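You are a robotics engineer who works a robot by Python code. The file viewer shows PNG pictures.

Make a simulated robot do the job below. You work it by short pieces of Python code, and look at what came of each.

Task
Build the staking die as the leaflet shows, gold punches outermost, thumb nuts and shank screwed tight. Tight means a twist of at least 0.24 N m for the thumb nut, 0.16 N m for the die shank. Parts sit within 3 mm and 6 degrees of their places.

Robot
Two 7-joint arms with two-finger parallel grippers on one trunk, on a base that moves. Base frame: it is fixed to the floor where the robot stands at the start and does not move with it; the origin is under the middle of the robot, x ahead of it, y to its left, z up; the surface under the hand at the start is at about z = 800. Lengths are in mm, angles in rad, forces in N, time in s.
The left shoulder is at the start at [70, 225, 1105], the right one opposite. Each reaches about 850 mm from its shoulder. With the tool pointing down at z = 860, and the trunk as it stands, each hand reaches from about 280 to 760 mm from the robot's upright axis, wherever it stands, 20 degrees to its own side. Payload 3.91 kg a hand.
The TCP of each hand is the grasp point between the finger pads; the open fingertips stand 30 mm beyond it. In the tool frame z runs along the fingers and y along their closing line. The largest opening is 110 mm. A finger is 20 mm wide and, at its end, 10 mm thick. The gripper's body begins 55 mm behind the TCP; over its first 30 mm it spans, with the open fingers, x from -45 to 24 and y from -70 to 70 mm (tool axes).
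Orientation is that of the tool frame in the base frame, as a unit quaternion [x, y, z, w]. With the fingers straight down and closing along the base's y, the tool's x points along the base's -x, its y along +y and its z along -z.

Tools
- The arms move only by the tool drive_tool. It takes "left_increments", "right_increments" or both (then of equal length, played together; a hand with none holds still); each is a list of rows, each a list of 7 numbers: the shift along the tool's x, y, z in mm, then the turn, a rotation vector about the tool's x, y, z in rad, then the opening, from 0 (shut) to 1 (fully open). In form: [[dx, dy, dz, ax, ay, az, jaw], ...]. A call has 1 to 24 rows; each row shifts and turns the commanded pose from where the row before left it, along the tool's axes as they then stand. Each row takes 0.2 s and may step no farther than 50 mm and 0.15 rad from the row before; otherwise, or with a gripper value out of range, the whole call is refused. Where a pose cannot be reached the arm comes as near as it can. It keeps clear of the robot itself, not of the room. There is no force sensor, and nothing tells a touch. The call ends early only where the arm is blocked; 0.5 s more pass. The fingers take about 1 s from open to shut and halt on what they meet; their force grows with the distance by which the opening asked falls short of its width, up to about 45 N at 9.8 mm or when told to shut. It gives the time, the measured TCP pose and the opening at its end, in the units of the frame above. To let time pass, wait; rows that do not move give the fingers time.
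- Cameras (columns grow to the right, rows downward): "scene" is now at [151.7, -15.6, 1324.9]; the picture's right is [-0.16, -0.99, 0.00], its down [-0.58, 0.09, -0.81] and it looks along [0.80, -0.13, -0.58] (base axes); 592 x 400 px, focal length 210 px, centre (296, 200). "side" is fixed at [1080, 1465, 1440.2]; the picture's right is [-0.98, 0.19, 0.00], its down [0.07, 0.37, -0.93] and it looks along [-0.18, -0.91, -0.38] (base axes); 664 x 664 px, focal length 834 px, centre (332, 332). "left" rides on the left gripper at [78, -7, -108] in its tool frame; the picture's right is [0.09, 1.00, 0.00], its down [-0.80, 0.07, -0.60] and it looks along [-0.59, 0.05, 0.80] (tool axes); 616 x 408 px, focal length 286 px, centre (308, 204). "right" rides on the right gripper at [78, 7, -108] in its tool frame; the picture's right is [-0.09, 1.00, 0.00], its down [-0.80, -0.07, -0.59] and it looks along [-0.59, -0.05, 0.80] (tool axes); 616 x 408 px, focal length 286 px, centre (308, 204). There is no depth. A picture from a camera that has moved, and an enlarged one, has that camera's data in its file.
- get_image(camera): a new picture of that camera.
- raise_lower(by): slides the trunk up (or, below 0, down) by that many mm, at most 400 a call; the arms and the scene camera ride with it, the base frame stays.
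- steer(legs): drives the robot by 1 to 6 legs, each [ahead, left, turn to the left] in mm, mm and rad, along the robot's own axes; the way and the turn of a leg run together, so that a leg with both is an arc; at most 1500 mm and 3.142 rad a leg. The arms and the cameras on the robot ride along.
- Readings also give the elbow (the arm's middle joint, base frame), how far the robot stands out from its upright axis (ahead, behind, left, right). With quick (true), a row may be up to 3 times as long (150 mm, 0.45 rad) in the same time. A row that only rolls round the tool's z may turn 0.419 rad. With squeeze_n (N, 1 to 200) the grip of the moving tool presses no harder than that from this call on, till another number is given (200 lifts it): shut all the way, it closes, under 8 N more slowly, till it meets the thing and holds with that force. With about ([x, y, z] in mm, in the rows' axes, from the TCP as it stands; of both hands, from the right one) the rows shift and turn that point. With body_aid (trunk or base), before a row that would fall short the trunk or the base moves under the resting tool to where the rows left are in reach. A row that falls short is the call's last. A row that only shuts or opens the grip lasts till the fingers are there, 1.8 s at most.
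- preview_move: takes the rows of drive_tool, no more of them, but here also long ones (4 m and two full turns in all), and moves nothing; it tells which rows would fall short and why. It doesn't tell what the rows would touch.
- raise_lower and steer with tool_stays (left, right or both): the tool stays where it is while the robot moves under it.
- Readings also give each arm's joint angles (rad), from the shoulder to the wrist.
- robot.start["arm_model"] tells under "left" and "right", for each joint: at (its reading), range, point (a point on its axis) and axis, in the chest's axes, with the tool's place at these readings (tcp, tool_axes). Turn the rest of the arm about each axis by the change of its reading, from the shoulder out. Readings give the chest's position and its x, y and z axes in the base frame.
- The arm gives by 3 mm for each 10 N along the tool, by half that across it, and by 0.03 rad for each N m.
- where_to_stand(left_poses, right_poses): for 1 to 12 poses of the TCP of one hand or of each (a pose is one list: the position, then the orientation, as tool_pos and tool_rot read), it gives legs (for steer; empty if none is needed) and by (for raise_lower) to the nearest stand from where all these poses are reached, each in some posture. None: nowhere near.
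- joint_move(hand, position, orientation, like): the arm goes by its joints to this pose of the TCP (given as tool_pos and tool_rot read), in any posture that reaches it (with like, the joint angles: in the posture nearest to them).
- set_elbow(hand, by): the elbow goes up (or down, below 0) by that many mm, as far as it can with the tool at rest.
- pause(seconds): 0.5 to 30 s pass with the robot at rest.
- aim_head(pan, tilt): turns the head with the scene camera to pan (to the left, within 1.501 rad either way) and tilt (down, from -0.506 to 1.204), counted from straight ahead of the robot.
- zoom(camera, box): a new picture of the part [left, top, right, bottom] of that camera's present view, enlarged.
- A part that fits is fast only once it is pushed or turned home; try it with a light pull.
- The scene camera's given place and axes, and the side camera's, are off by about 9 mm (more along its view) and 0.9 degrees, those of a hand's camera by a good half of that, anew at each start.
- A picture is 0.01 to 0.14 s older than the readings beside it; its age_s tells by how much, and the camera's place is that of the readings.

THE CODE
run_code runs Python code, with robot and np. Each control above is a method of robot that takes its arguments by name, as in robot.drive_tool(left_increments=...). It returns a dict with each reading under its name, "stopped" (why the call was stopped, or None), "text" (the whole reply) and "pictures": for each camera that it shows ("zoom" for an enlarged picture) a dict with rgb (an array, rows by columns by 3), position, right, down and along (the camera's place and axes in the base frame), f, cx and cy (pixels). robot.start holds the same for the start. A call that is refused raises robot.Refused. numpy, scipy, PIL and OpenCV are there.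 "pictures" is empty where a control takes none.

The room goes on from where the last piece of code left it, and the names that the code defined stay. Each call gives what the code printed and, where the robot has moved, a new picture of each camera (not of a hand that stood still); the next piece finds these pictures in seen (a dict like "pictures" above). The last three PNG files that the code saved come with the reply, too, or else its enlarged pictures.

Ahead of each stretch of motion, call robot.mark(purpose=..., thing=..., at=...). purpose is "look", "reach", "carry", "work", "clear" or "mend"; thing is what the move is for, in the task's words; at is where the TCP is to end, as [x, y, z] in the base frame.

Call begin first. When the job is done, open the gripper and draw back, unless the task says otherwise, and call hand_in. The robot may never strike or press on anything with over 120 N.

Request:
begin()

```text
The code runs in /workdir/runs/start0.
clock: 0.0
left_tool_pos: [458.0, 212.8, 1101.1]
left_tool_rot: [0.0, 1.0, 0.0, -0.001]
left_gripper_width: 110.0
left_joint angles: [2.71, 0.524, -2.33, 1.707, -1.463, 0.901, 2.419]
left_elbow: [194.6, 366.2, 1343.3]
right_tool_pos: [412.5, -161.9, 1052.9]
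right_tool_rot: [-0.001, 1.0, 0.0, 0.0]
right_gripper_width: 109.9
right_joint angles: [2.546, 0.635, -2.04, 1.955, -1.461, 0.754, 2.745]
right_elbow: [218.9, -388.7, 1307.1]
trunk travel left (down, up): [-600.0, 340.0]
robot x, y, heading: [-3.1, 1.2, 0.003]
stands out: [510.0, 265.0, 442.0, 463.0]
chest position: [4.1, -0.3, 1105.0]
chest axes: [[1.0, 0.0, -0.0036], [0.0, 1.0, 0.0], [0.0036, 0.0, 1.0]]
head pan, tilt: [-0.161, 0.62]
at 0 s; pictures: scene, right, left, side
```

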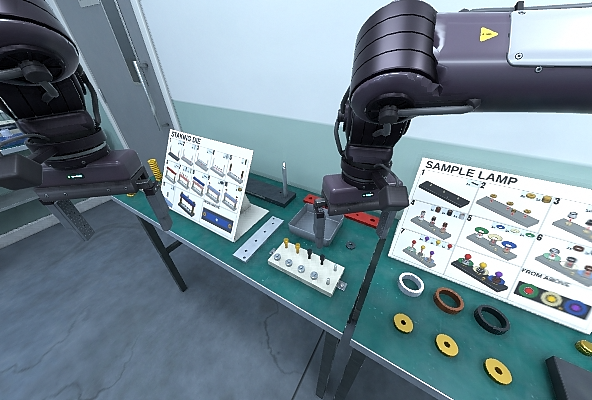

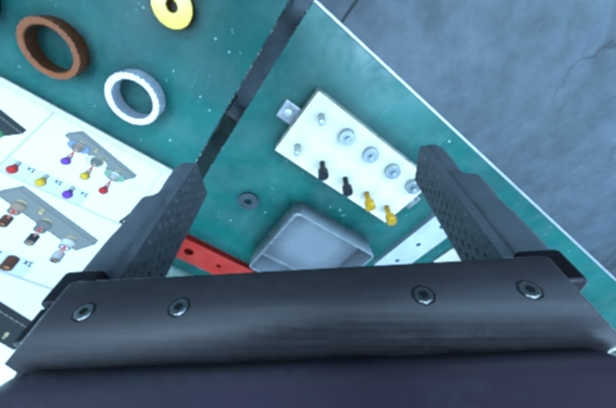

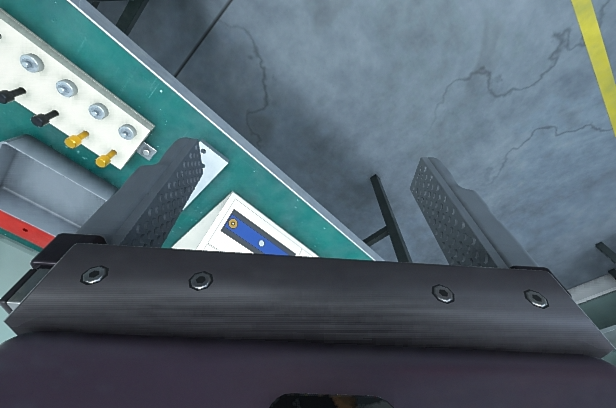

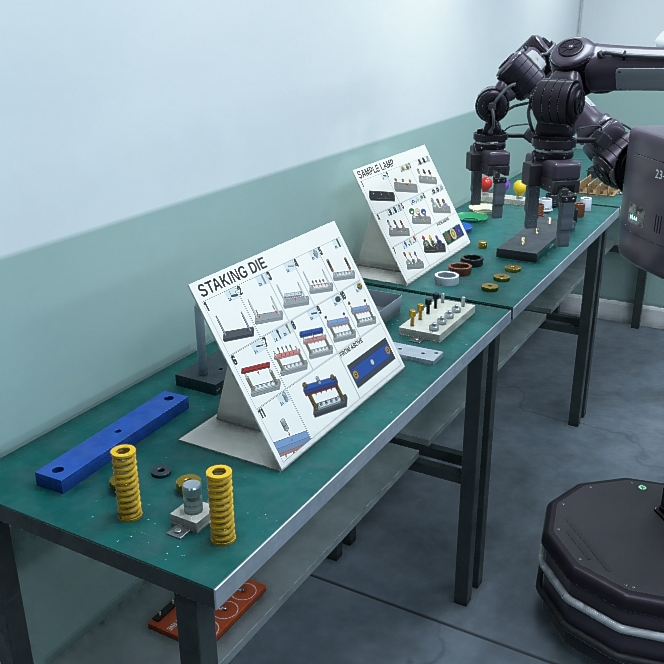

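```python
import json
print({k:v for k,v in robot.start.items() if k not in ('pictures',)})
r=robot.zoom(camera="side", box=[180,210,420,480])
r=robot.zoom(camera="scene", box=[150,120,270,250])
```

```text
{'stopped': None, 'text': 'clock: 0.0\nleft_tool_pos: [458.0, 212.8, 1101.1]\nleft_tool_rot: [0.0, 1.0, 0.0, -0.001]\nleft_gripper_width: 110.0\nleft_joint angles: [2.71, 0.524, -2.33, 1.707, -1.463, 0.901, 2.419]\nleft_elbow: [194.6, 366.2, 1343.3]\nright_tool_pos: [412.5, -161.9, 1052.9]\nright_tool_rot: [-0.001, 1.0, 0.0, 0.0]\nright_gripper_width: 109.9\nright_joint angles: [2.546, 0.635, -2.04, 1.955, -1.461, 0.754, 2.745]\nright_elbow: [218.9, -388.7, 1307.1]\ntrunk travel left (down, up): [-600.0, 340.0]\nrobot x, y, heading: [-3.1, 1.2, 0.003]\nstands out: [510.0, 265.0, 442.0, 463.0]\nchest position: [4.1, -0.3, 1105.0]\nchest axes: [[1.0, 0.0, -0.0036], [0.0, 1.0, 0.0], [0.0036, 0.0, 1.0]]\nhead pan, tilt: [-0.161, 0.62]', 'clock': 0.0, 'left_tool_pos': [458.0, 212.8, 1101.1], 'left_tool_rot': [0.0, 1.0, 0.0, -0.001], 'left_gripper_width': 110.0, 'left_joint angles': [2.71, 0.524, -2.33, 1.707, -1.463, 0.901, 2.419], 'left_elbow': [194.6, 366.2, 1343.3], 'right_tool_pos': [412.5, -161.9, 1052.9], 'right_tool_rot': [-0.001, 1.0, 0.0, 0.0], 'right_gripper_width': 109.9, 'right_joint angles': [2.546, 0.635, -2.04, 1.955, -1.461, 0.754, 2.745], 'right_elbow': [218.9, -388.7, 1307.1], 'trunk travel left (down, up)': [-600.0, 340.0], 'robot x, y, heading': [-3.1, 1.2, 0.003], 'stands out': [510.0, 265.0, 442.0, 463.0], 'chest position': [4.1, -0.3, 1105.0], 'chest axes': [[1.0, 0.0, -0.0036], [0.0, 1.0, 0.0], [0.0036, 0.0, 1.0]], 'head pan, tilt': [-0.161, 0.62], 'arm_model': {'left': {'at': [2.7098, 0.52395, -2.33019, 1.70658, -1.46241, 0.90024, 2.41955], 'range':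 [[-1.15192, 2.96706], [-0.40143, 2.56563], [-2.56563, 2.56563], [0.03491, 2.51327], [-1.46608, 1.46608], [-2.00713, 2.00713], [-3.00197, 3.00197]], 'point': [[66.0, 154.9, 0.4], [66.0, 224.9, 0.4], [98.4, 270.0, 71.3], [189.4, 362.5, 237.6], [404.2, 174.1, 235.5], [448.6, 212.9, 189.1], [448.9, 212.9, 134.1]], 'axis': [[0.0, -1.0, 0.0], [-0.9097, 0.0, 0.4152], [-0.3595, -0.5002, -0.7877], [0.5167, 0.5962, -0.6144], [-0.4614, -0.4106, -0.7864], [-0.6611, 0.7503, -0.004], [-0.0062, -0.0001, 1.0]], 'slides': [False, False, False, False, False, False, False], 'tcp': [449.8, 212.9, -0.9], 'tool_axes': [[-1.0, -0.0002, -0.0062], [-0.0002, 1.0, 0.0001], [0.0062, 0.0001, -1.0]]}, 'right': {'at': [2.54626, 0.63565, -2.04029, 1.95529, -1.46171, 0.75468, 2.74523], 'range': [[-1.15192, 2.96706], [-0.40143, 2.56563], [-2.56563, 2.56563], [0.03491, 2.51327], [-1.46608, 1.46608], [-2.00713, 2.00713], [-3.00197, 3.00197]], 'point': [[66.0, -155.1, 0.4], [66.0, -225.1, 0.4], [106.4, -278.5, 60.5], [214.1, -388.8, 204.5], [356.7, -141.4, 196.3], [404.4, -161.3, 142.0], [404.8, -161.3, 87.0]], 'axis': [[0.0, -1.0, 0.0], [0.8299, 0.0, -0.5579], [0.4489, -0.5938, 0.6678], [-0.5903, 0.364, 0.7205], [0.6678, -0.2812, 0.6892], [0.3865, 0.9223, 0.0019], [0.006, -0.0005, -1.0]], 'slides': [False, False, False, False, False, False, False], 'tcp': [405.6, -161.4, -48.0], 'tool_axes': [[-1.0, 0.0004, -0.006], [0.0004, 1.0, -0.0005], [0.006, -0.0005, -1.0]]}}}
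at 0 s; pictures: 002_zoom.png, 003_zoom.png
```

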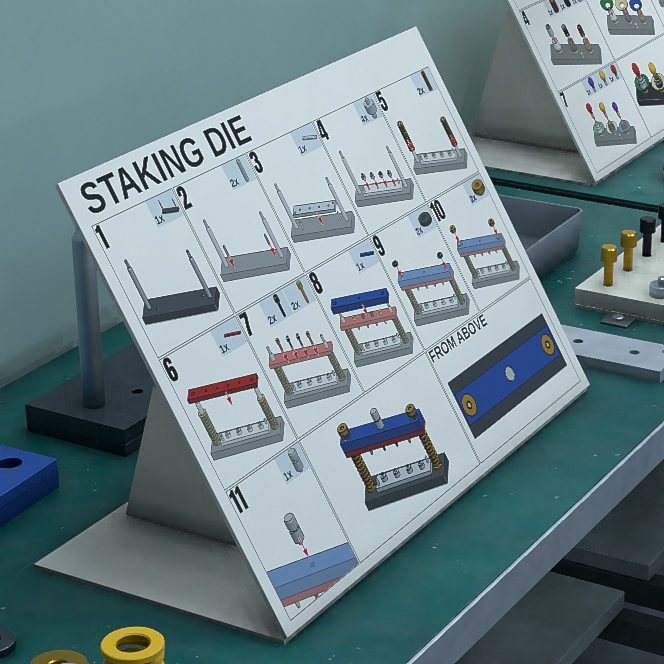

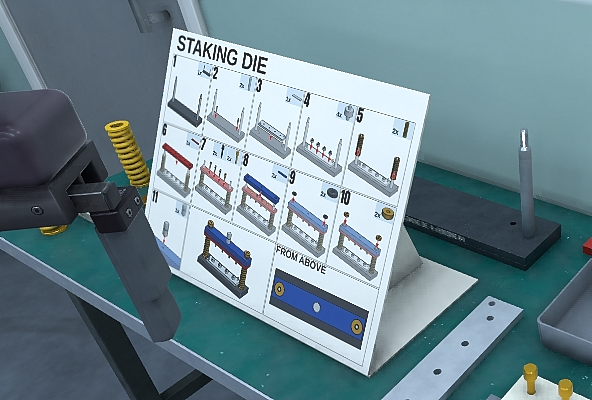

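```python
r=robot.zoom(camera="side", box=[205,250,315,360])
r=robot.zoom(camera="side", box=[270,225,380,335])
r=robot.zoom(camera="side", box=[235,310,345,420])
```

```text
at 0 s; pictures: 004_zoom.png, 005_zoom.png, 006_zoom.png
```

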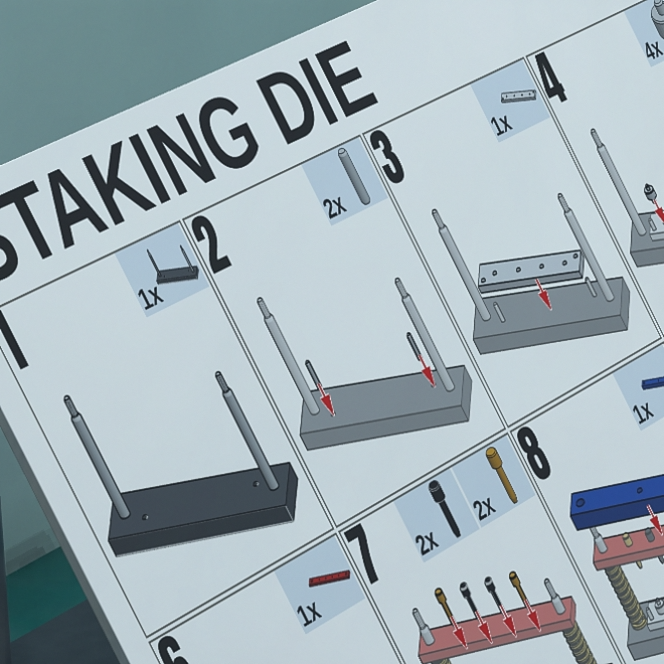

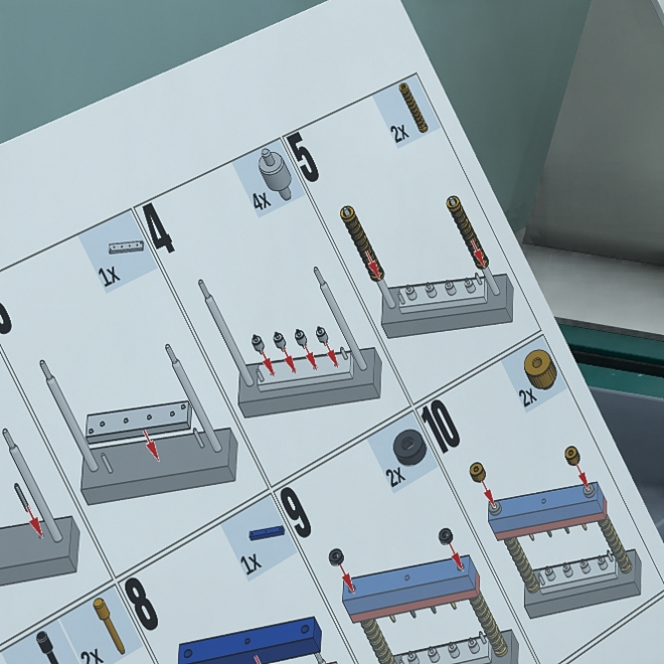

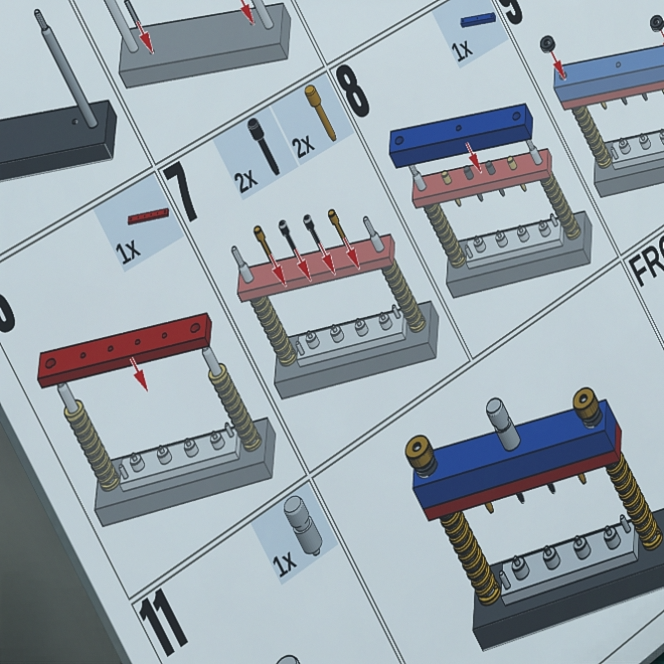

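```python
r=robot.zoom(camera="side", box=[295,280,405,390])
r=robot.zoom(camera="side", box=[255,345,365,455])
r=robot.zoom(camera="side", box=[20,360,260,600])
```

```text
at 0 s; pictures: 007_zoom.png, 008_zoom.png, 009_zoom.png
```

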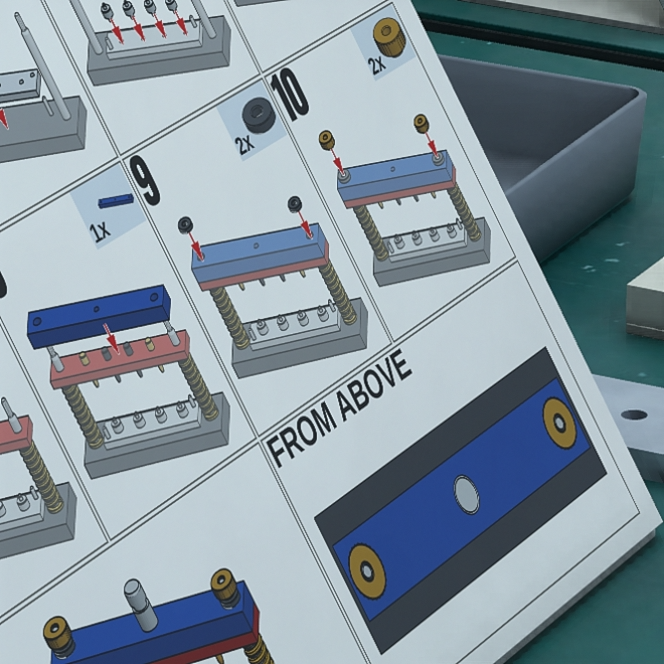

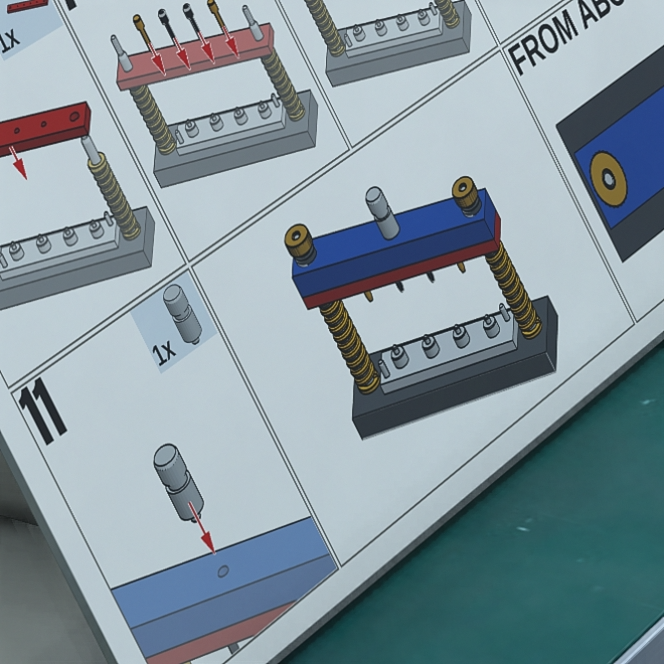

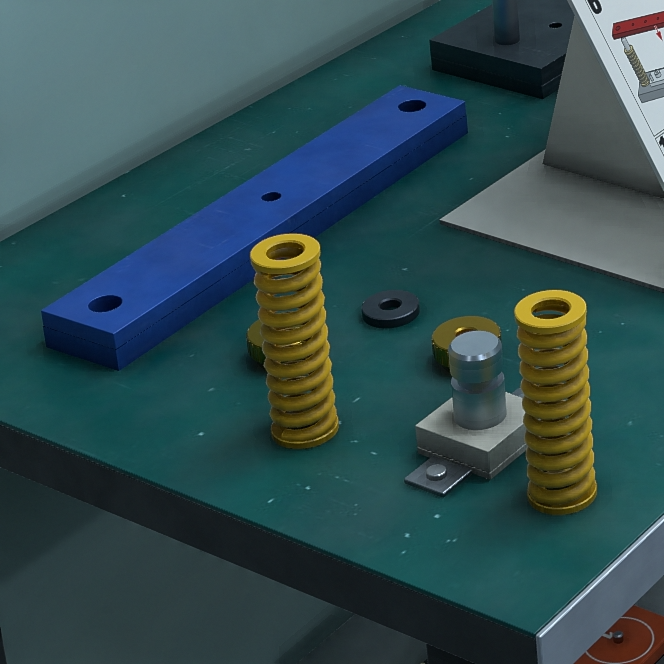

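```python
r=robot.zoom(camera="scene", box=[225,150,400,310])
r=robot.zoom(camera="side", box=[370,260,490,380])
r=robot.zoom(camera="right", box=[160,70,460,290])
```

```text
at 0 s; pictures: 010_zoom.png, 011_zoom.png, 012_zoom.png
```

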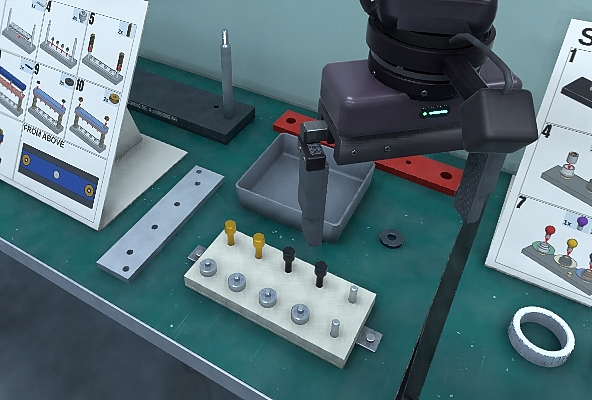

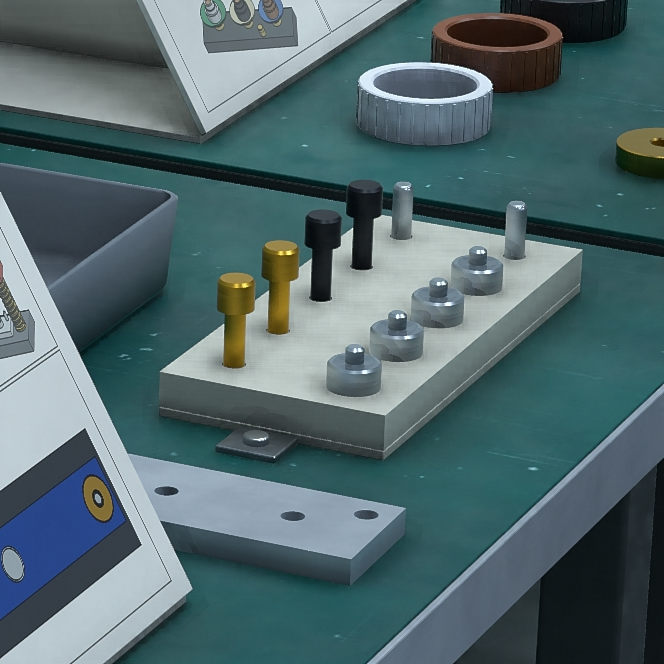

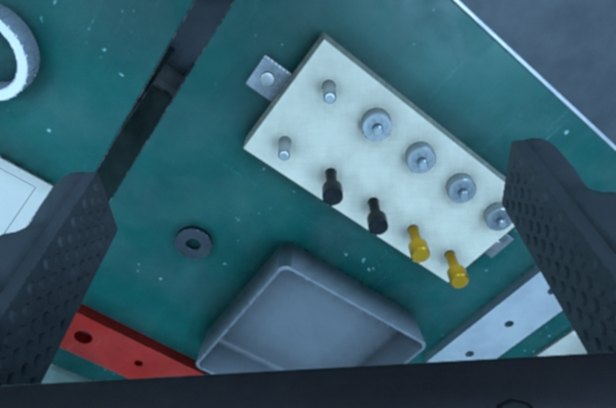

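```python
import numpy as np, cv2
from PIL import Image
from scipy.spatial.transform import Rotation as R
np.set_printoptions(precision=1, suppress=True, linewidth=160)
P0=robot.start['pictures']
for k,v in P0.items():
    print(k,{a:(b if a!='rgb' else b.shape) for a,b in v.items()})
def ray(p,u,v):
    d=np.array(p['along'])+np.array(p['right'])*(u-p['cx'])/p['f']+np.array(p['down'])*(v-p['cy'])/p['f']
    return np.array(p['position'],float),d/np.linalg.norm(d)
def onz(p,u,v,z):
    o,d=ray(p,u,v); return o+d*(z-o[2])/d[2]
def proj(p,X):
    d=np.array(X,float)-np.array(p['position'])
    z=d@np.array(p['along'])
    return np.array([p['cx']+p['f']*(d@np.array(p['right']))/z, p['cy']+p['f']*(d@np.array(p['down']))/z])
def tri(obs):
    A=np.zeros((3,3));b=np.zeros(3);rs=[]
    for p,u,v in obs:
        o,d=ray(p,u,v);M=np.eye(3)-np.outer(d,d);A+=M;b+=M@o;rs.append((o,M))
    X=np.linalg.solve(A,b)
    return X,[round(float(np.linalg.norm(M@(X-o))),1) for o,M in rs]
S=P0['side'];C=P0['scene']
for n,(u,v) in dict(corner=(215,597),edge_end=(513,315),backleft=(0,505),spr1=(130,517),spr2=(223,540),blue1=(60,490),blue2=(188,410),basec=(215,394),leaf1=(281,470),leaf2=(404,366),leafb=(180,439),washer=(161,472),nut=(189,486),shank=(193,520)).items():
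    print(n,onz(S,u,v,800))
for n,(u,v) in dict(edge1=(135,216),edge2=(340,339),post=(286,200),leaf2=(234,242),leaf1=(168,207),rack1=(268,262),rack2=(331,296),washer=(351,245),plate1=(240,260),plate2=(280,221)).items():
    print(n,onz(C,u,v,800))
```

```text
scene {'position': array([ 151.7,  -15.6, 1324.9]), 'right': array([-0.2, -1. ,  0. ]), 'down': array([-0.6,  0.1, -0.8]), 'along': array([ 0.8, -0.1, -0.6]), 'f': 209.9, 'cx': 296.0, 'cy': 200.0, 'age_s': 0.048, 'rgb': (400, 592, 3)}
right {'position': array([ 336.1, -154.1, 1161.9]), 'right': array([ 0.1,  1. , -0. ]), 'down': array([ 0.8, -0.1,  0.6]), 'along': array([ 0.6, -0.1, -0.8]), 'f': 286.5, 'cx': 308.0, 'cy': 204.0, 'age_s': 0.03, 'rgb': (408, 616, 3)}
left {'position': array([ 381.2,  205.5, 1208.8]), 'right': array([-0.1,  1. ,  0. ]), 'down': array([0.8, 0.1, 0.6]), 'along': array([ 0.6,  0.1, -0.8]), 'f': 286.5, 'cx': 308.0, 'cy': 204.0, 'age_s': 0.025, 'rgb': (408, 616, 3)}
side {'position': array([1080. , 1465. , 1440.2]), 'right': array([-1. ,  0.2,  0. ]), 'down': array([ 0.1,  0.4, -0.9]), 'along': array([-0.2, -0.9, -0.4]), 'f': 834.3, 'cx': 332.0, 'cy': 332.0, 'age_s': 0.025, 'rgb': (664, 664, 3)}
corner [1063.   685.1  800. ]
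edge_end [378.3 -96.4 800. ]
backleft [1335.2  443.4  800. ]
spr1 [1162.5  505.7  800. ]
spr2 [1046.   579.3  800. ]
blue1 [1259.6  421.   800. ]
blue2 [1076.6  213.   800. ]
basec [1028.9  162.   800. ]
leaf1 [951.4 428.3 800. ]
leaf2 [678.6 112.6 800. ]
leafb [1092.3  308.5  800. ]
washer [1121.7  400.3  800. ]
nut [1083.5  445.3  800. ]
shank [1081.4  528.5  800. ]
edge1 [865.9 499.6 800. ]
edge2 [ 332.3 -144.5  800. ]
post [878.5 -90.  800. ]
leaf2 [666.9 111.2 800. ]
leaf1 [906.4 392.4 800. ]
rack1 [567.1   3.  800. ]
rack2 [ 432.4 -154.1  800. ]
washer [ 592.  -270.9  800. ]
plate1 [588.3  87.3 800. ]
plate2 [747.8 -51.3 800. ]
at 0 s; pictures: none, as the robot has not moved
```

```python
Z={}
def zoom(cam,box,name=None):
    r=robot.zoom(camera=cam,box=[int(b) for b in box]); p=r['pictures']['zoom']
    if name: Z[name]=p
    return p
th=np.radians(-41.2)
W=np.array([np.cos(th),np.sin(th),0]);U=np.array([-np.sin(th),np.cos(th),0])
def B(X): X=np.array(X,float); return np.array([X@W,X@U,X[2]])
for n,a,b in [('leafTL',(188,283),(171,130)),('leafTR',(335,221),(253,150)),('leafBR',(404,366),(234,242)),('spr2top',(219,470),(153,160))]:
    X,e=tri([(S,*a),(C,*b)]);print(n,X,B(X),e)
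zoom('side',[150,280,260,390],'a')
zoom('scene',[235,150,325,220],'b')
zoom('scene',[85,140,185,220],'c')
```

```text
leafTL [1063.9  342.  1062.9] [ 575.2  958.1 1062.9] [0.9, 0.9]
leafTR [ 792.6   19.4 1061.5] [ 583.6  536.7 1061.5] [5.4, 5.4]
leafBR [675.  110.8 796.3] [434.9 528.  796.3] [3.7, 3.7]
spr2top [1068.3  490.5  894.6] [ 480.7 1072.7  894.6] [46.8, 46.8]
at 0 s; pictures: 013_zoom.png, 014_zoom.png, 015_zoom.png
```

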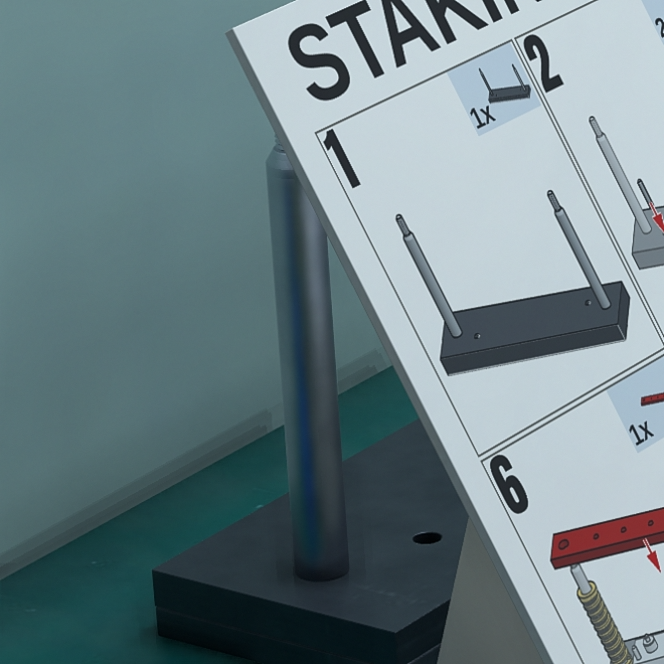

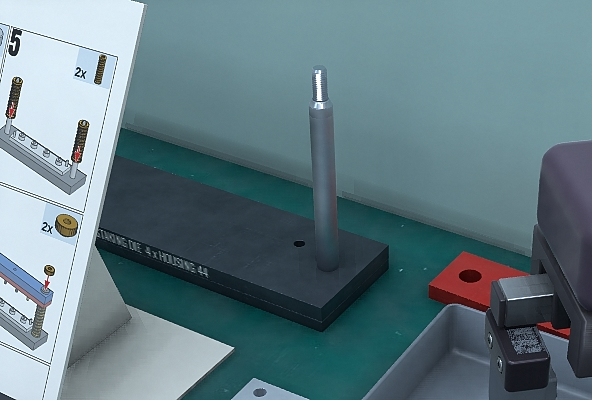

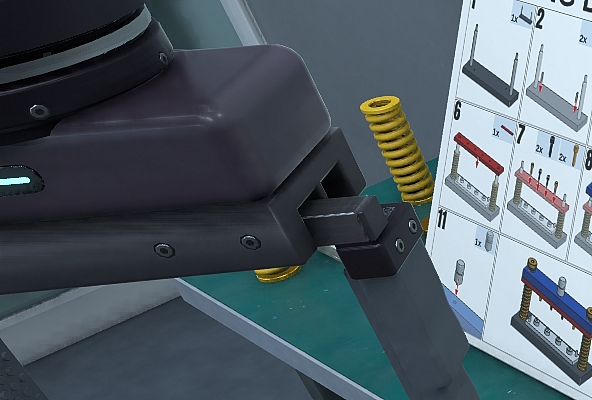

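```python
for z in (800,820,825):
    print(z,'postR',B(onz(Z['b'],327,265,z)),'postL',B(onz(Z['a'],321,570,z)),'holeR',B(onz(Z['b'],299,243,z)),'holeL',B(onz(Z['a'],427,538,z)))
for n,(u,v) in dict(c1=(322,331),c2=(389,268)).items(): print(n,B(onz(Z['b'],u,v,798)))
for n,(u,v) in dict(c1=(322,309),c2=(389,245)).items(): print(n,B(onz(Z['b'],u,v,820)))
for n,(u,v) in dict(c1=(152,571),c2=(400,633)).items(): print(n,B(onz(Z['a'],u,v,820)))
for n,(u,v) in dict(c1=(157,634)).items(): print(n,B(onz(Z['a'],u,v,798)))
for z in (930,950,960,970,980): print(z,B(onz(Z['b'],319,67,z)),B(onz(Z['b'],320,105,z)))
for n,(u,v) in dict(corner=(215,597),edge_end=(513,315),spr1=(130,517),spr2=(223,540),blue1=(60,490),blue2=(188,410),washer=(161,472),nut=(189,486),shank=(193,520),wall=(150,378)).items():
    print(n,B(onz(S,u,v,800)))
am=robot.start['arm_model']
for h in am:
    pts=np.array(am[h]['point']);print(h,np.linalg.norm(np.diff(pts,axis=0),axis=1))
```

```text
800 postR [741.4 528.4 800. ] postL [734.6 746.9 800. ] holeR [754.8 564.3 800. ] holeL [721.1 712.6 800. ]
820 postR [717.9 511.6 820. ] postL [706.9 780.2 820. ] holeR [730.8 546.1 820. ] holeL [693.8 747.  820. ]
825 postR [712.  507.4 825. ] postL [700.  788.5 825. ] holeR [724.8 541.6 825. ] holeL [687.  755.6 825. ]
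c1 [673.6 486.4 798. ]
c2 [765.7 487.4 798. ]
c1 [671.3 484.  820. ]
c2 [764.7 486.9 820. ]
c1 [748.9 805.3 820. ]
c2 [661.4 802.3 820. ]
c1 [751.4 802.5 798. ]
930 [802.  572.5 930. ] [751.2 536.6 930. ]
950 [767.7 548.  950. ] [719.5 513.9 950. ]
960 [750.5 535.8 960. ] [703.6 502.5 960. ]
970 [733.3 523.5 970. ] [687.7 491.2 970. ]
980 [716.2 511.2 980. ] [671.9 479.8 980. ]
corner [ 348.5 1215.6  800. ]
edge_end [348.2 176.7 800. ]
spr1 [ 541.6 1146.2  800. ]
spr2 [ 405.5 1124.9  800. ]
blue1 [ 670.4 1146.5  800. ]
blue2 [669.8 869.5 800. ]
washer [ 580.3 1040.1  800. ]
nut [ 521.9 1048.8  800. ]
shank [ 465.6 1109.9  800. ]
wall [807.6 806.6 800. ]
left [ 70.   90.1 210.9 285.7  75.   55. ]
right [ 70.   90.  211.  285.7  75.   55. ]
at 0 s; pictures: none, as the robot has not moved
```

```python
zoom('side',[340,330,664,654],'u1')
zoom('side',[120,400,384,664],'u2')
zoom('side',[420,20,664,264],'u3')
for n,X in dict(floor_leg=(463,603),leg2=(483,587)).items(): print(n,B(onz(S,*X,0)))
print('strut',B(onz(S,218,415,803)),B(onz(Z['b'],131,318,803)))
print('foot',B(onz(S,180,439,801)),B(onz(Z['b'],234,349,801)))
r=robot.preview_move(right_increments=[[0,0,20,0,0,0,1]]); print(r['text'])
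```

```text
floor_leg [414.3 170.1   0. ]
leg2 [392.2  86.1   0. ]
strut [612.5 863.2 803. ] [608.1 607.4 803. ]
foot [617.4 952.9 801. ] [621.1 524.5 801. ]
every row is in reach
at 0 s; pictures: scene, side, 016_zoom.png, 017_zoom.png, 018_zoom.png
```

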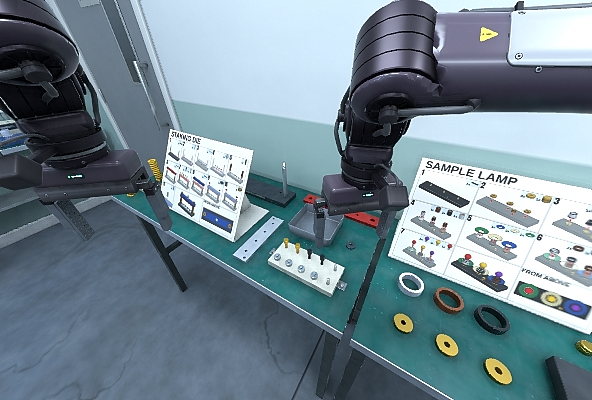

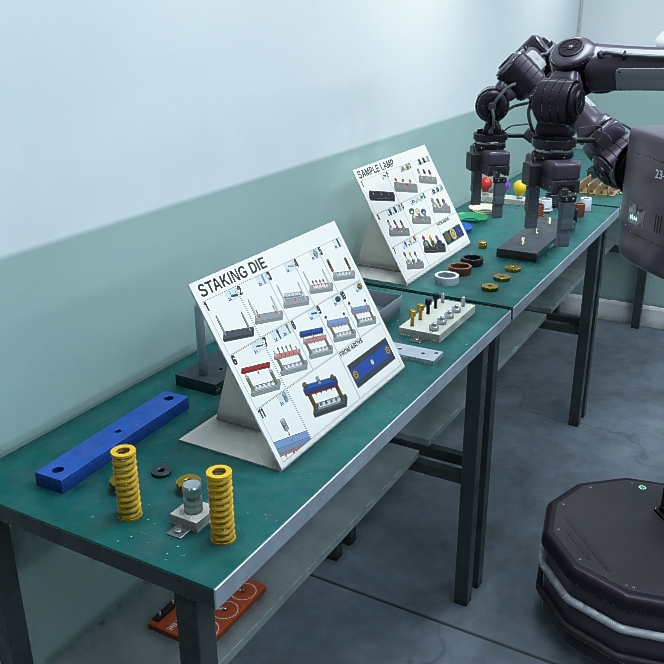

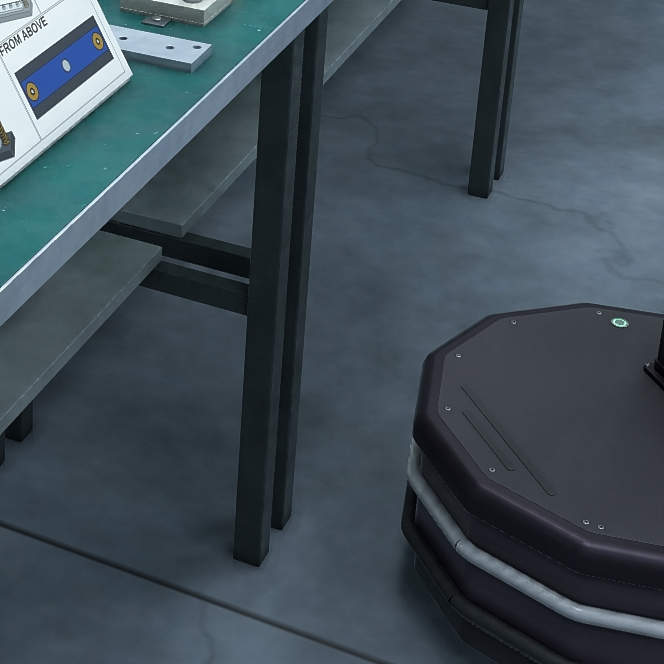

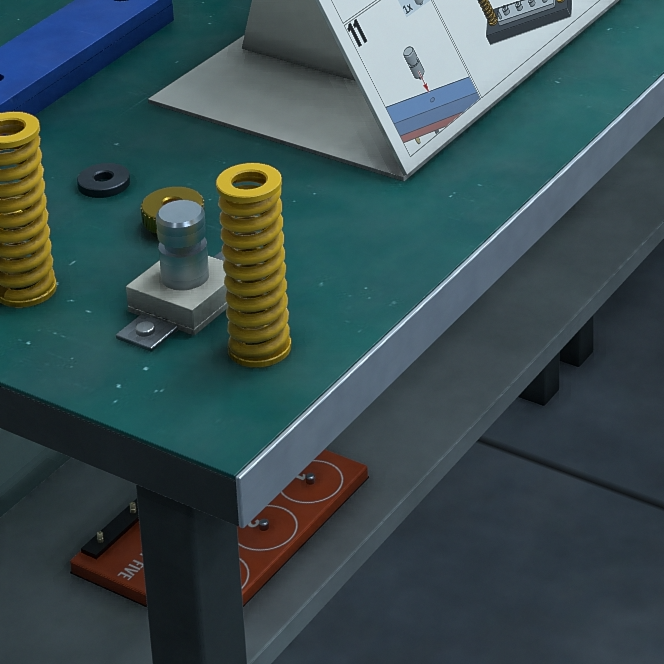

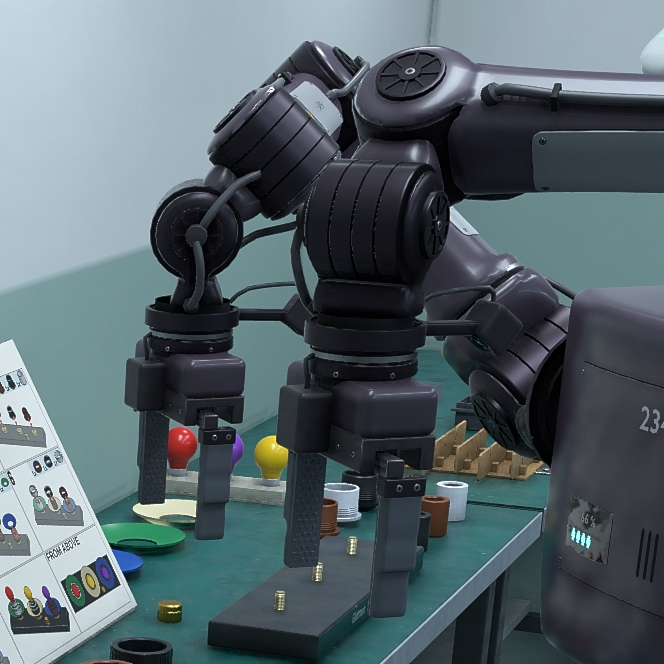

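```python
def onplane(p,u,v,n,c):
    o,d=ray(p,u,v); return o+d*(c-o@n)/(d@n)
for uu in (200,230): print('shelf',B(onplane(Z['u1'],161,247,U,uu)),B(onplane(Z['u1'],161,262,U,uu)),'leg',B(onplane(Z['u1'],260,567,U,uu)))
ey=np.array([0,1.,0])
print('base',onplane(Z['u1'],414,440,ey,0),onplane(Z['u1'],645,370,ey,50))
for yy in (100,150): print('chest',onplane(Z['u3'],545,640,ey,yy),onplane(Z['u3'],570,300,ey,yy),onplane(S,655,285,ey,yy))
# arm model
AM=robot.start['arm_model']
def fk(h,q):
    m=AM[h];pts=np.array(m['point'],float);ax=np.array(m['axis'],float);ax/=np.linalg.norm(ax,axis=1)[:,None]
    Rm=np.eye(3);t=np.zeros(3);out=[];axs=[]
    for i in range(7):
        out.append(Rm@pts[i]+t);axs.append(Rm@ax[i])
        Ri=R.from_rotvec(ax[i]*(q[i]-m['at'][i])).as_matrix()
        t=t+Rm@(pts[i]-Ri@pts[i]);Rm=Rm@Ri
    T=np.array(m['tool_axes'],float).T
    return np.array(out),np.array(axs),Rm@np.array(m['tcp'])+t,Rm@T
print(fk('right',robot.start['right_joint angles']))
def Wd(w,u,z): return W*w+U*u+np.array([0,0,z])
def Rdown(yaw):  # yaw: heading of the tool's -x axis (0 = base x), fingers down
    return R.from_euler('z',yaw)*R.from_quat([0,1,0,0])
poses=[list(Wd(*p))+list(Rdown(th).as_quat()) for p in [(450,200,850),(694,747,840),(731,546,840),(624,186,830),(740,320,830)]]
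posesL=[list(Wd(*p))+list(Rdown(th).as_quat()) for p in [(712,512,950),(712,780,950),(405,1125,880),(690,1008,830)]]
print(robot.where_to_stand(right_poses=poses,left_poses=posesL)['text'])
```

```text
shelf [542.6 200.  422.4] [541.7 200.  402.5] leg [393.3 200.   19.3]
shelf [529.6 230.  441.4] [528.8 230.  421.8] leg [383.2 230.   45.8]
base [301.3   0.  266.5] [ 62.9  50.  361.3]
chest [263.1 100.  985.1] [ 278.1  100.  1214.8] [181.8 100.  920.9]
chest [ 293.   150.  1001.7] [ 307.5  150.  1223.1] [214.7 150.  939.9]
(array([[  66. , -155.1,    0.4],
       [  66. , -225.1,    0.4],
       [ 106.4, -278.5,   60.5],
       [ 214.2, -388.6,  204.6],
       [ 356.7, -141.2,  196.3],
       [ 404.5, -161. ,  142. ],
       [ 404.9, -161. ,   87. ]]), array([[ 0. , -1. ,  0. ],
       [ 0.8,  0. , -0.6],
       [ 0.4, -0.6,  0.7],
       [-0.6,  0.4,  0.7],
       [ 0.7, -0.3,  0.7],
       [ 0.4,  0.9,  0. ],
       [ 0. , -0. , -1. ]]), array([ 405.8, -161.1,  -48. ]), array([[-1., -0.,  0.],
       [-0.,  1., -0.],
       [-0., -0., -1.]]))
legs: [[675.0, 225.0, 0.0], [0.0, 0.0, -0.524]]
by: 200.0
at 0 s; pictures: scene, side
```

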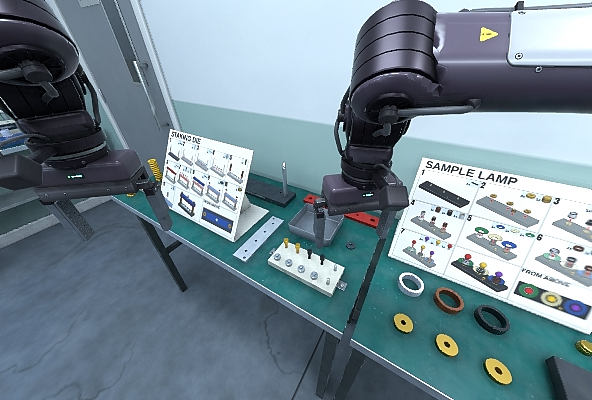

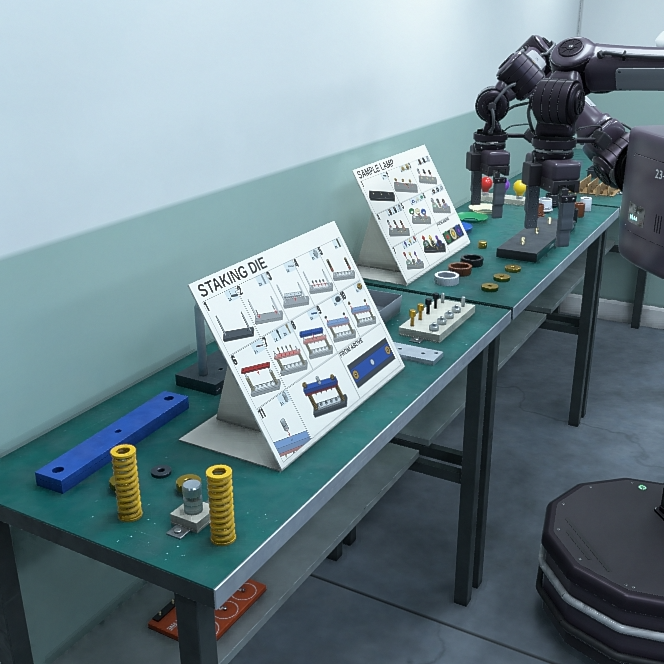

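```python
print(repr(P0['right']['along'].tolist()),P0['right']['position'].tolist())
goal=Wd(230,665,0)[:2]; D=goal-np.array([-3.1,1.2]); t=th-0.003
c,s=np.cos(0.003),np.sin(0.003); D=np.array([[c,s],[-s,c]])@D
V=np.array([[np.sin(t)/t,-(1-np.cos(t))/t],[(1-np.cos(t))/t,np.sin(t)/t]])
v=np.linalg.solve(V,D);print(goal,v,t)
robot.mark(purpose="reach",thing="dowel pin",at=list(Wd(647,503,1233)))
r=robot.raise_lower(by=180);print(r['text'])
r=robot.steer(legs=[[float(v[0]),float(v[1]),float(t)]]);print(r['text'])
LAST=r
```

```text
[0.59, -0.0547, -0.8055] [336.1, -154.1, 1161.9]
[611.1 348.9] [463.4 552.8] -0.7220756518216638
clock: 2.8
left_tool_pos: [457.1, 211.2, 1279.6]
left_tool_rot: [0.0, 1.0, 0.0, -0.001]
left_gripper_width: 110.0
left_joint angles: [2.709, 0.527, -2.327, 1.707, -1.466, 0.899, 2.417]
left_elbow: [197.2, 360.1, 1519.7]
right_tool_pos: [412.4, -162.0, 1233.1]
right_tool_rot: [-0.001, 1.0, 0.0, 0.0]
right_gripper_width: 109.9
right_joint angles: [2.546, 0.637, -2.039, 1.958, -1.461, 0.756, 2.747]
right_elbow: [220.0, -389.4, 1491.3]
trunk travel left (down, up): [-780.0, 160.0]
robot x, y, heading: [-3.1, 1.2, 0.003]
stands out: [511.0, 265.0, 443.0, 464.0]
chest position: [5.6, 0.8, 1284.1]
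chest axes: [[1.0, 0.0, -0.0039], [0.0, 1.0, 0.0], [0.0039, 0.0, 1.0]]
head pan, tilt: [-0.161, 0.62]
clock: 7.2
left_tool_pos: [1108.2, 198.8, 1280.5]
left_tool_rot: [0.359, 0.933, 0.001, -0.001]
left_gripper_width: 110.0
left_joint angles: [2.709, 0.525, -2.327, 1.705, -1.468, 0.901, 2.417]
left_elbow: [1014.1, 485.2, 1522.3]
right_tool_pos: [824.7, -49.3, 1233.2]
right_tool_rot: [0.359, 0.933, 0.0, -0.003]
right_gripper_width: 109.9
right_joint angles: [2.546, 0.635, -2.04, 1.955, -1.463, 0.757, 2.744]
right_elbow: [527.0, -88.3, 1489.7]
trunk travel left (down, up): [-780.0, 160.0]
robot x, y, heading: [626.4, 347.9, -0.731]
stands out: [512.0, 265.0, 443.0, 463.0]
chest position: [628.3, 343.9, 1284.5]
chest axes: [[0.7423, -0.67, -0.0042], [0.67, 0.7423, -0.0003], [0.0033, -0.0026, 1.0]]
head pan, tilt: [-0.161, 0.62]
at 7 s; pictures: scene, right, left, side
```

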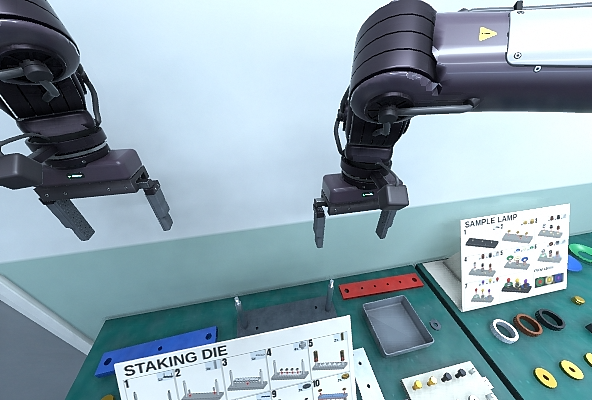

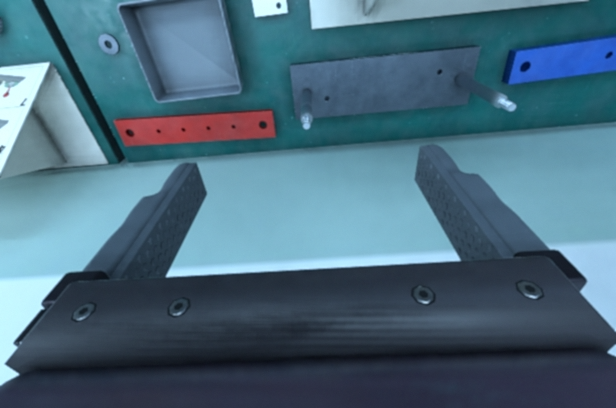

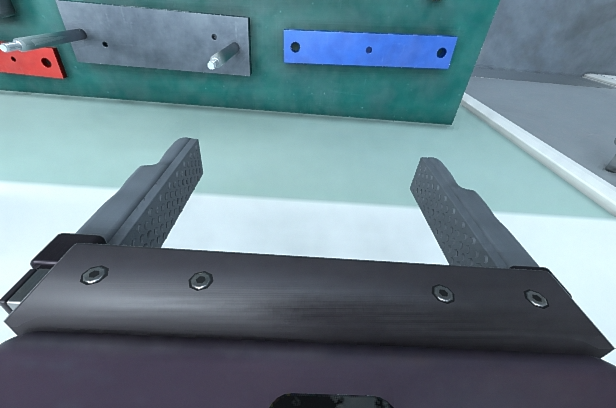

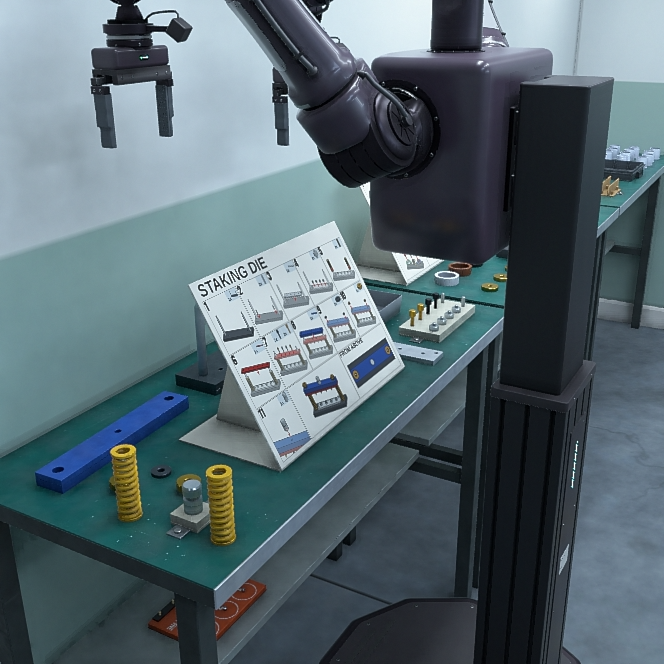

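```python
def zc(cam,u,v,k=6,name=None):
    Wd_,H={'left':(616,408),'right':(616,408),'scene':(592,400),'side':(664,664)}[cam]
    w=Wd_/k;h=H/k
    l=min(max(u-w/2,0),Wd_-w);t=min(max(v-h/2,0),H-h)
    p=zoom(cam,[round(l),round(t),round(l+w),round(t+h)],name);p['cam']=cam
    return p
zc('right',400,85,2.4,'r1')
zc('right',190,90,3,'r2')
zc('left',130,50,2.3,'l1')
for k in ('r1','r2','l1'): print({a:b for a,b in Z[k].items() if a!='rgb'},Z[k]['rgb'].shape)
```

```text
{'position': array([ 771.9,    7. , 1341.6]), 'right': array([ 0.7,  0.7, -0. ]), 'down': array([ 0.5, -0.6,  0.6]), 'along': array([ 0.4, -0.4, -0.8]), 'f': 687.6, 'cx': 87.2, 'cy': 489.6, 'age_s': 0.018, 'cam': 'right'} (408, 616, 3)
{'position': array([ 771.9,    7. , 1341.6]), 'right': array([ 0.7,  0.7, -0. ]), 'down': array([ 0.5, -0.6,  0.6]), 'along': array([ 0.4, -0.4, -0.8]), 'f': 856.7, 'cx': 660.9, 'cy': 544.9, 'age_s': 0.018, 'cam': 'right'} (408, 616, 3)
{'position': array([1047.5,  244.7, 1386.9]), 'right': array([0.6, 0.8, 0. ]), 'down': array([ 0.6, -0.5,  0.6]), 'along': array([ 0.5, -0.4, -0.8]), 'f': 658.5, 'cx': 707.9, 'cy': 468.9, 'age_s': 0.046, 'cam': 'left'} (408, 616, 3)
at 7 s; pictures: 026_zoom.png, 027_zoom.png, 028_zoom.png
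```

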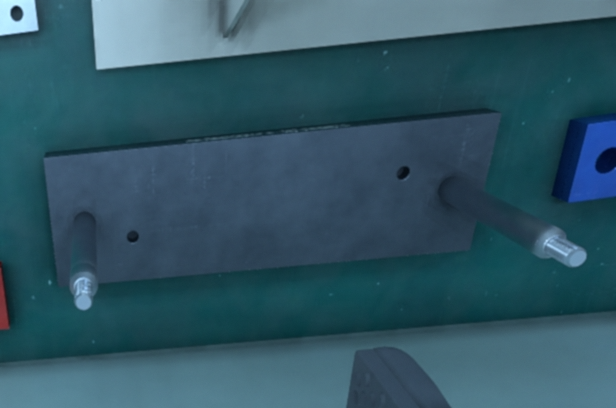

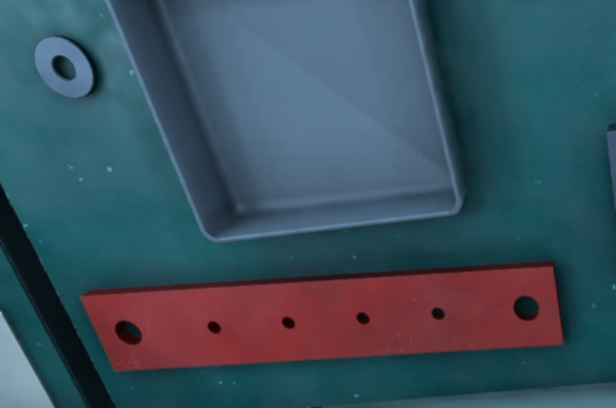

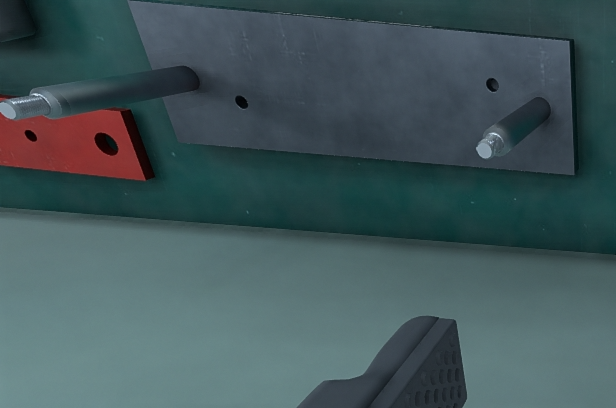

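```python
for n,a,b in [('holeR',(132.5,236.5),(241,102)),('holeL',(403.5,173),(492,85)),('topR',(83,302),(7,110)),('topL',(577,258),(484,150)),('cFL',(471,251),(577,174)),('cNL',(501,114),(572,41))]:
    X,e=tri([(Z['r1'],*a),(Z['l1'],*b)]);print(n,B(X),e)
for n,a,b in [('redL',(526,307),(106,144)),('red4',(438,314),(30,136))]:
    X,e=tri([(Z['r2'],*a),(Z['l1'],*b)]);print(n,B(X),e)
print('wall',B(onz(Z['r1'],100,355,800)),B(onz(Z['r1'],550,316,800)),B(onz(Z['l1'],10,208,800)),B(onz(Z['l1'],600,253,800)))
print('washer',B(onz(Z['r2'],64,67,804)),'redR',B(onz(Z['r2'],128,332,812)))
for n,(u,v) in dict(a=(212,240),b=(462,212)).items(): print('tray',B(onz(Z['r2'],u,v,845)))
zc('scene',450,380,4,'s1')
zc('scene',290,310,4,'s2')
zc('side',430,322,6,'d1')
```

```text
holeR [725.2 530.8 826.4] [2.1, 2.1]
holeL [700.9 720.1 827.9] [2.6, 2.6]
topR [711.6 496.9 981.4] [2.0, 2.0]
topL [713.6 754.1 982.5] [2.7, 2.7]
cFL [759.7 779.2 826.4] [4.0, 4.0]
cNL [670.3 779.7 825.1] [3.5, 3.5]
redL [764.3 407.5 815.2] [1.6, 1.6]
red4 [762.7 351.2 815.8] [1.7, 1.7]
wall [831.  497.2 800. ] [834.7 869.1 800. ] [823.9 290.8 800. ] [826.5 793.1 800. ]
washer [608.9 177.7 804. ] redR [756.8 146.1 812. ]
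tray [697.8 242.7 845. ]
tray [697.5 388.3 845. ]
at 7 s; pictures: 029_zoom.png, 030_zoom.png, 031_zoom.png
```

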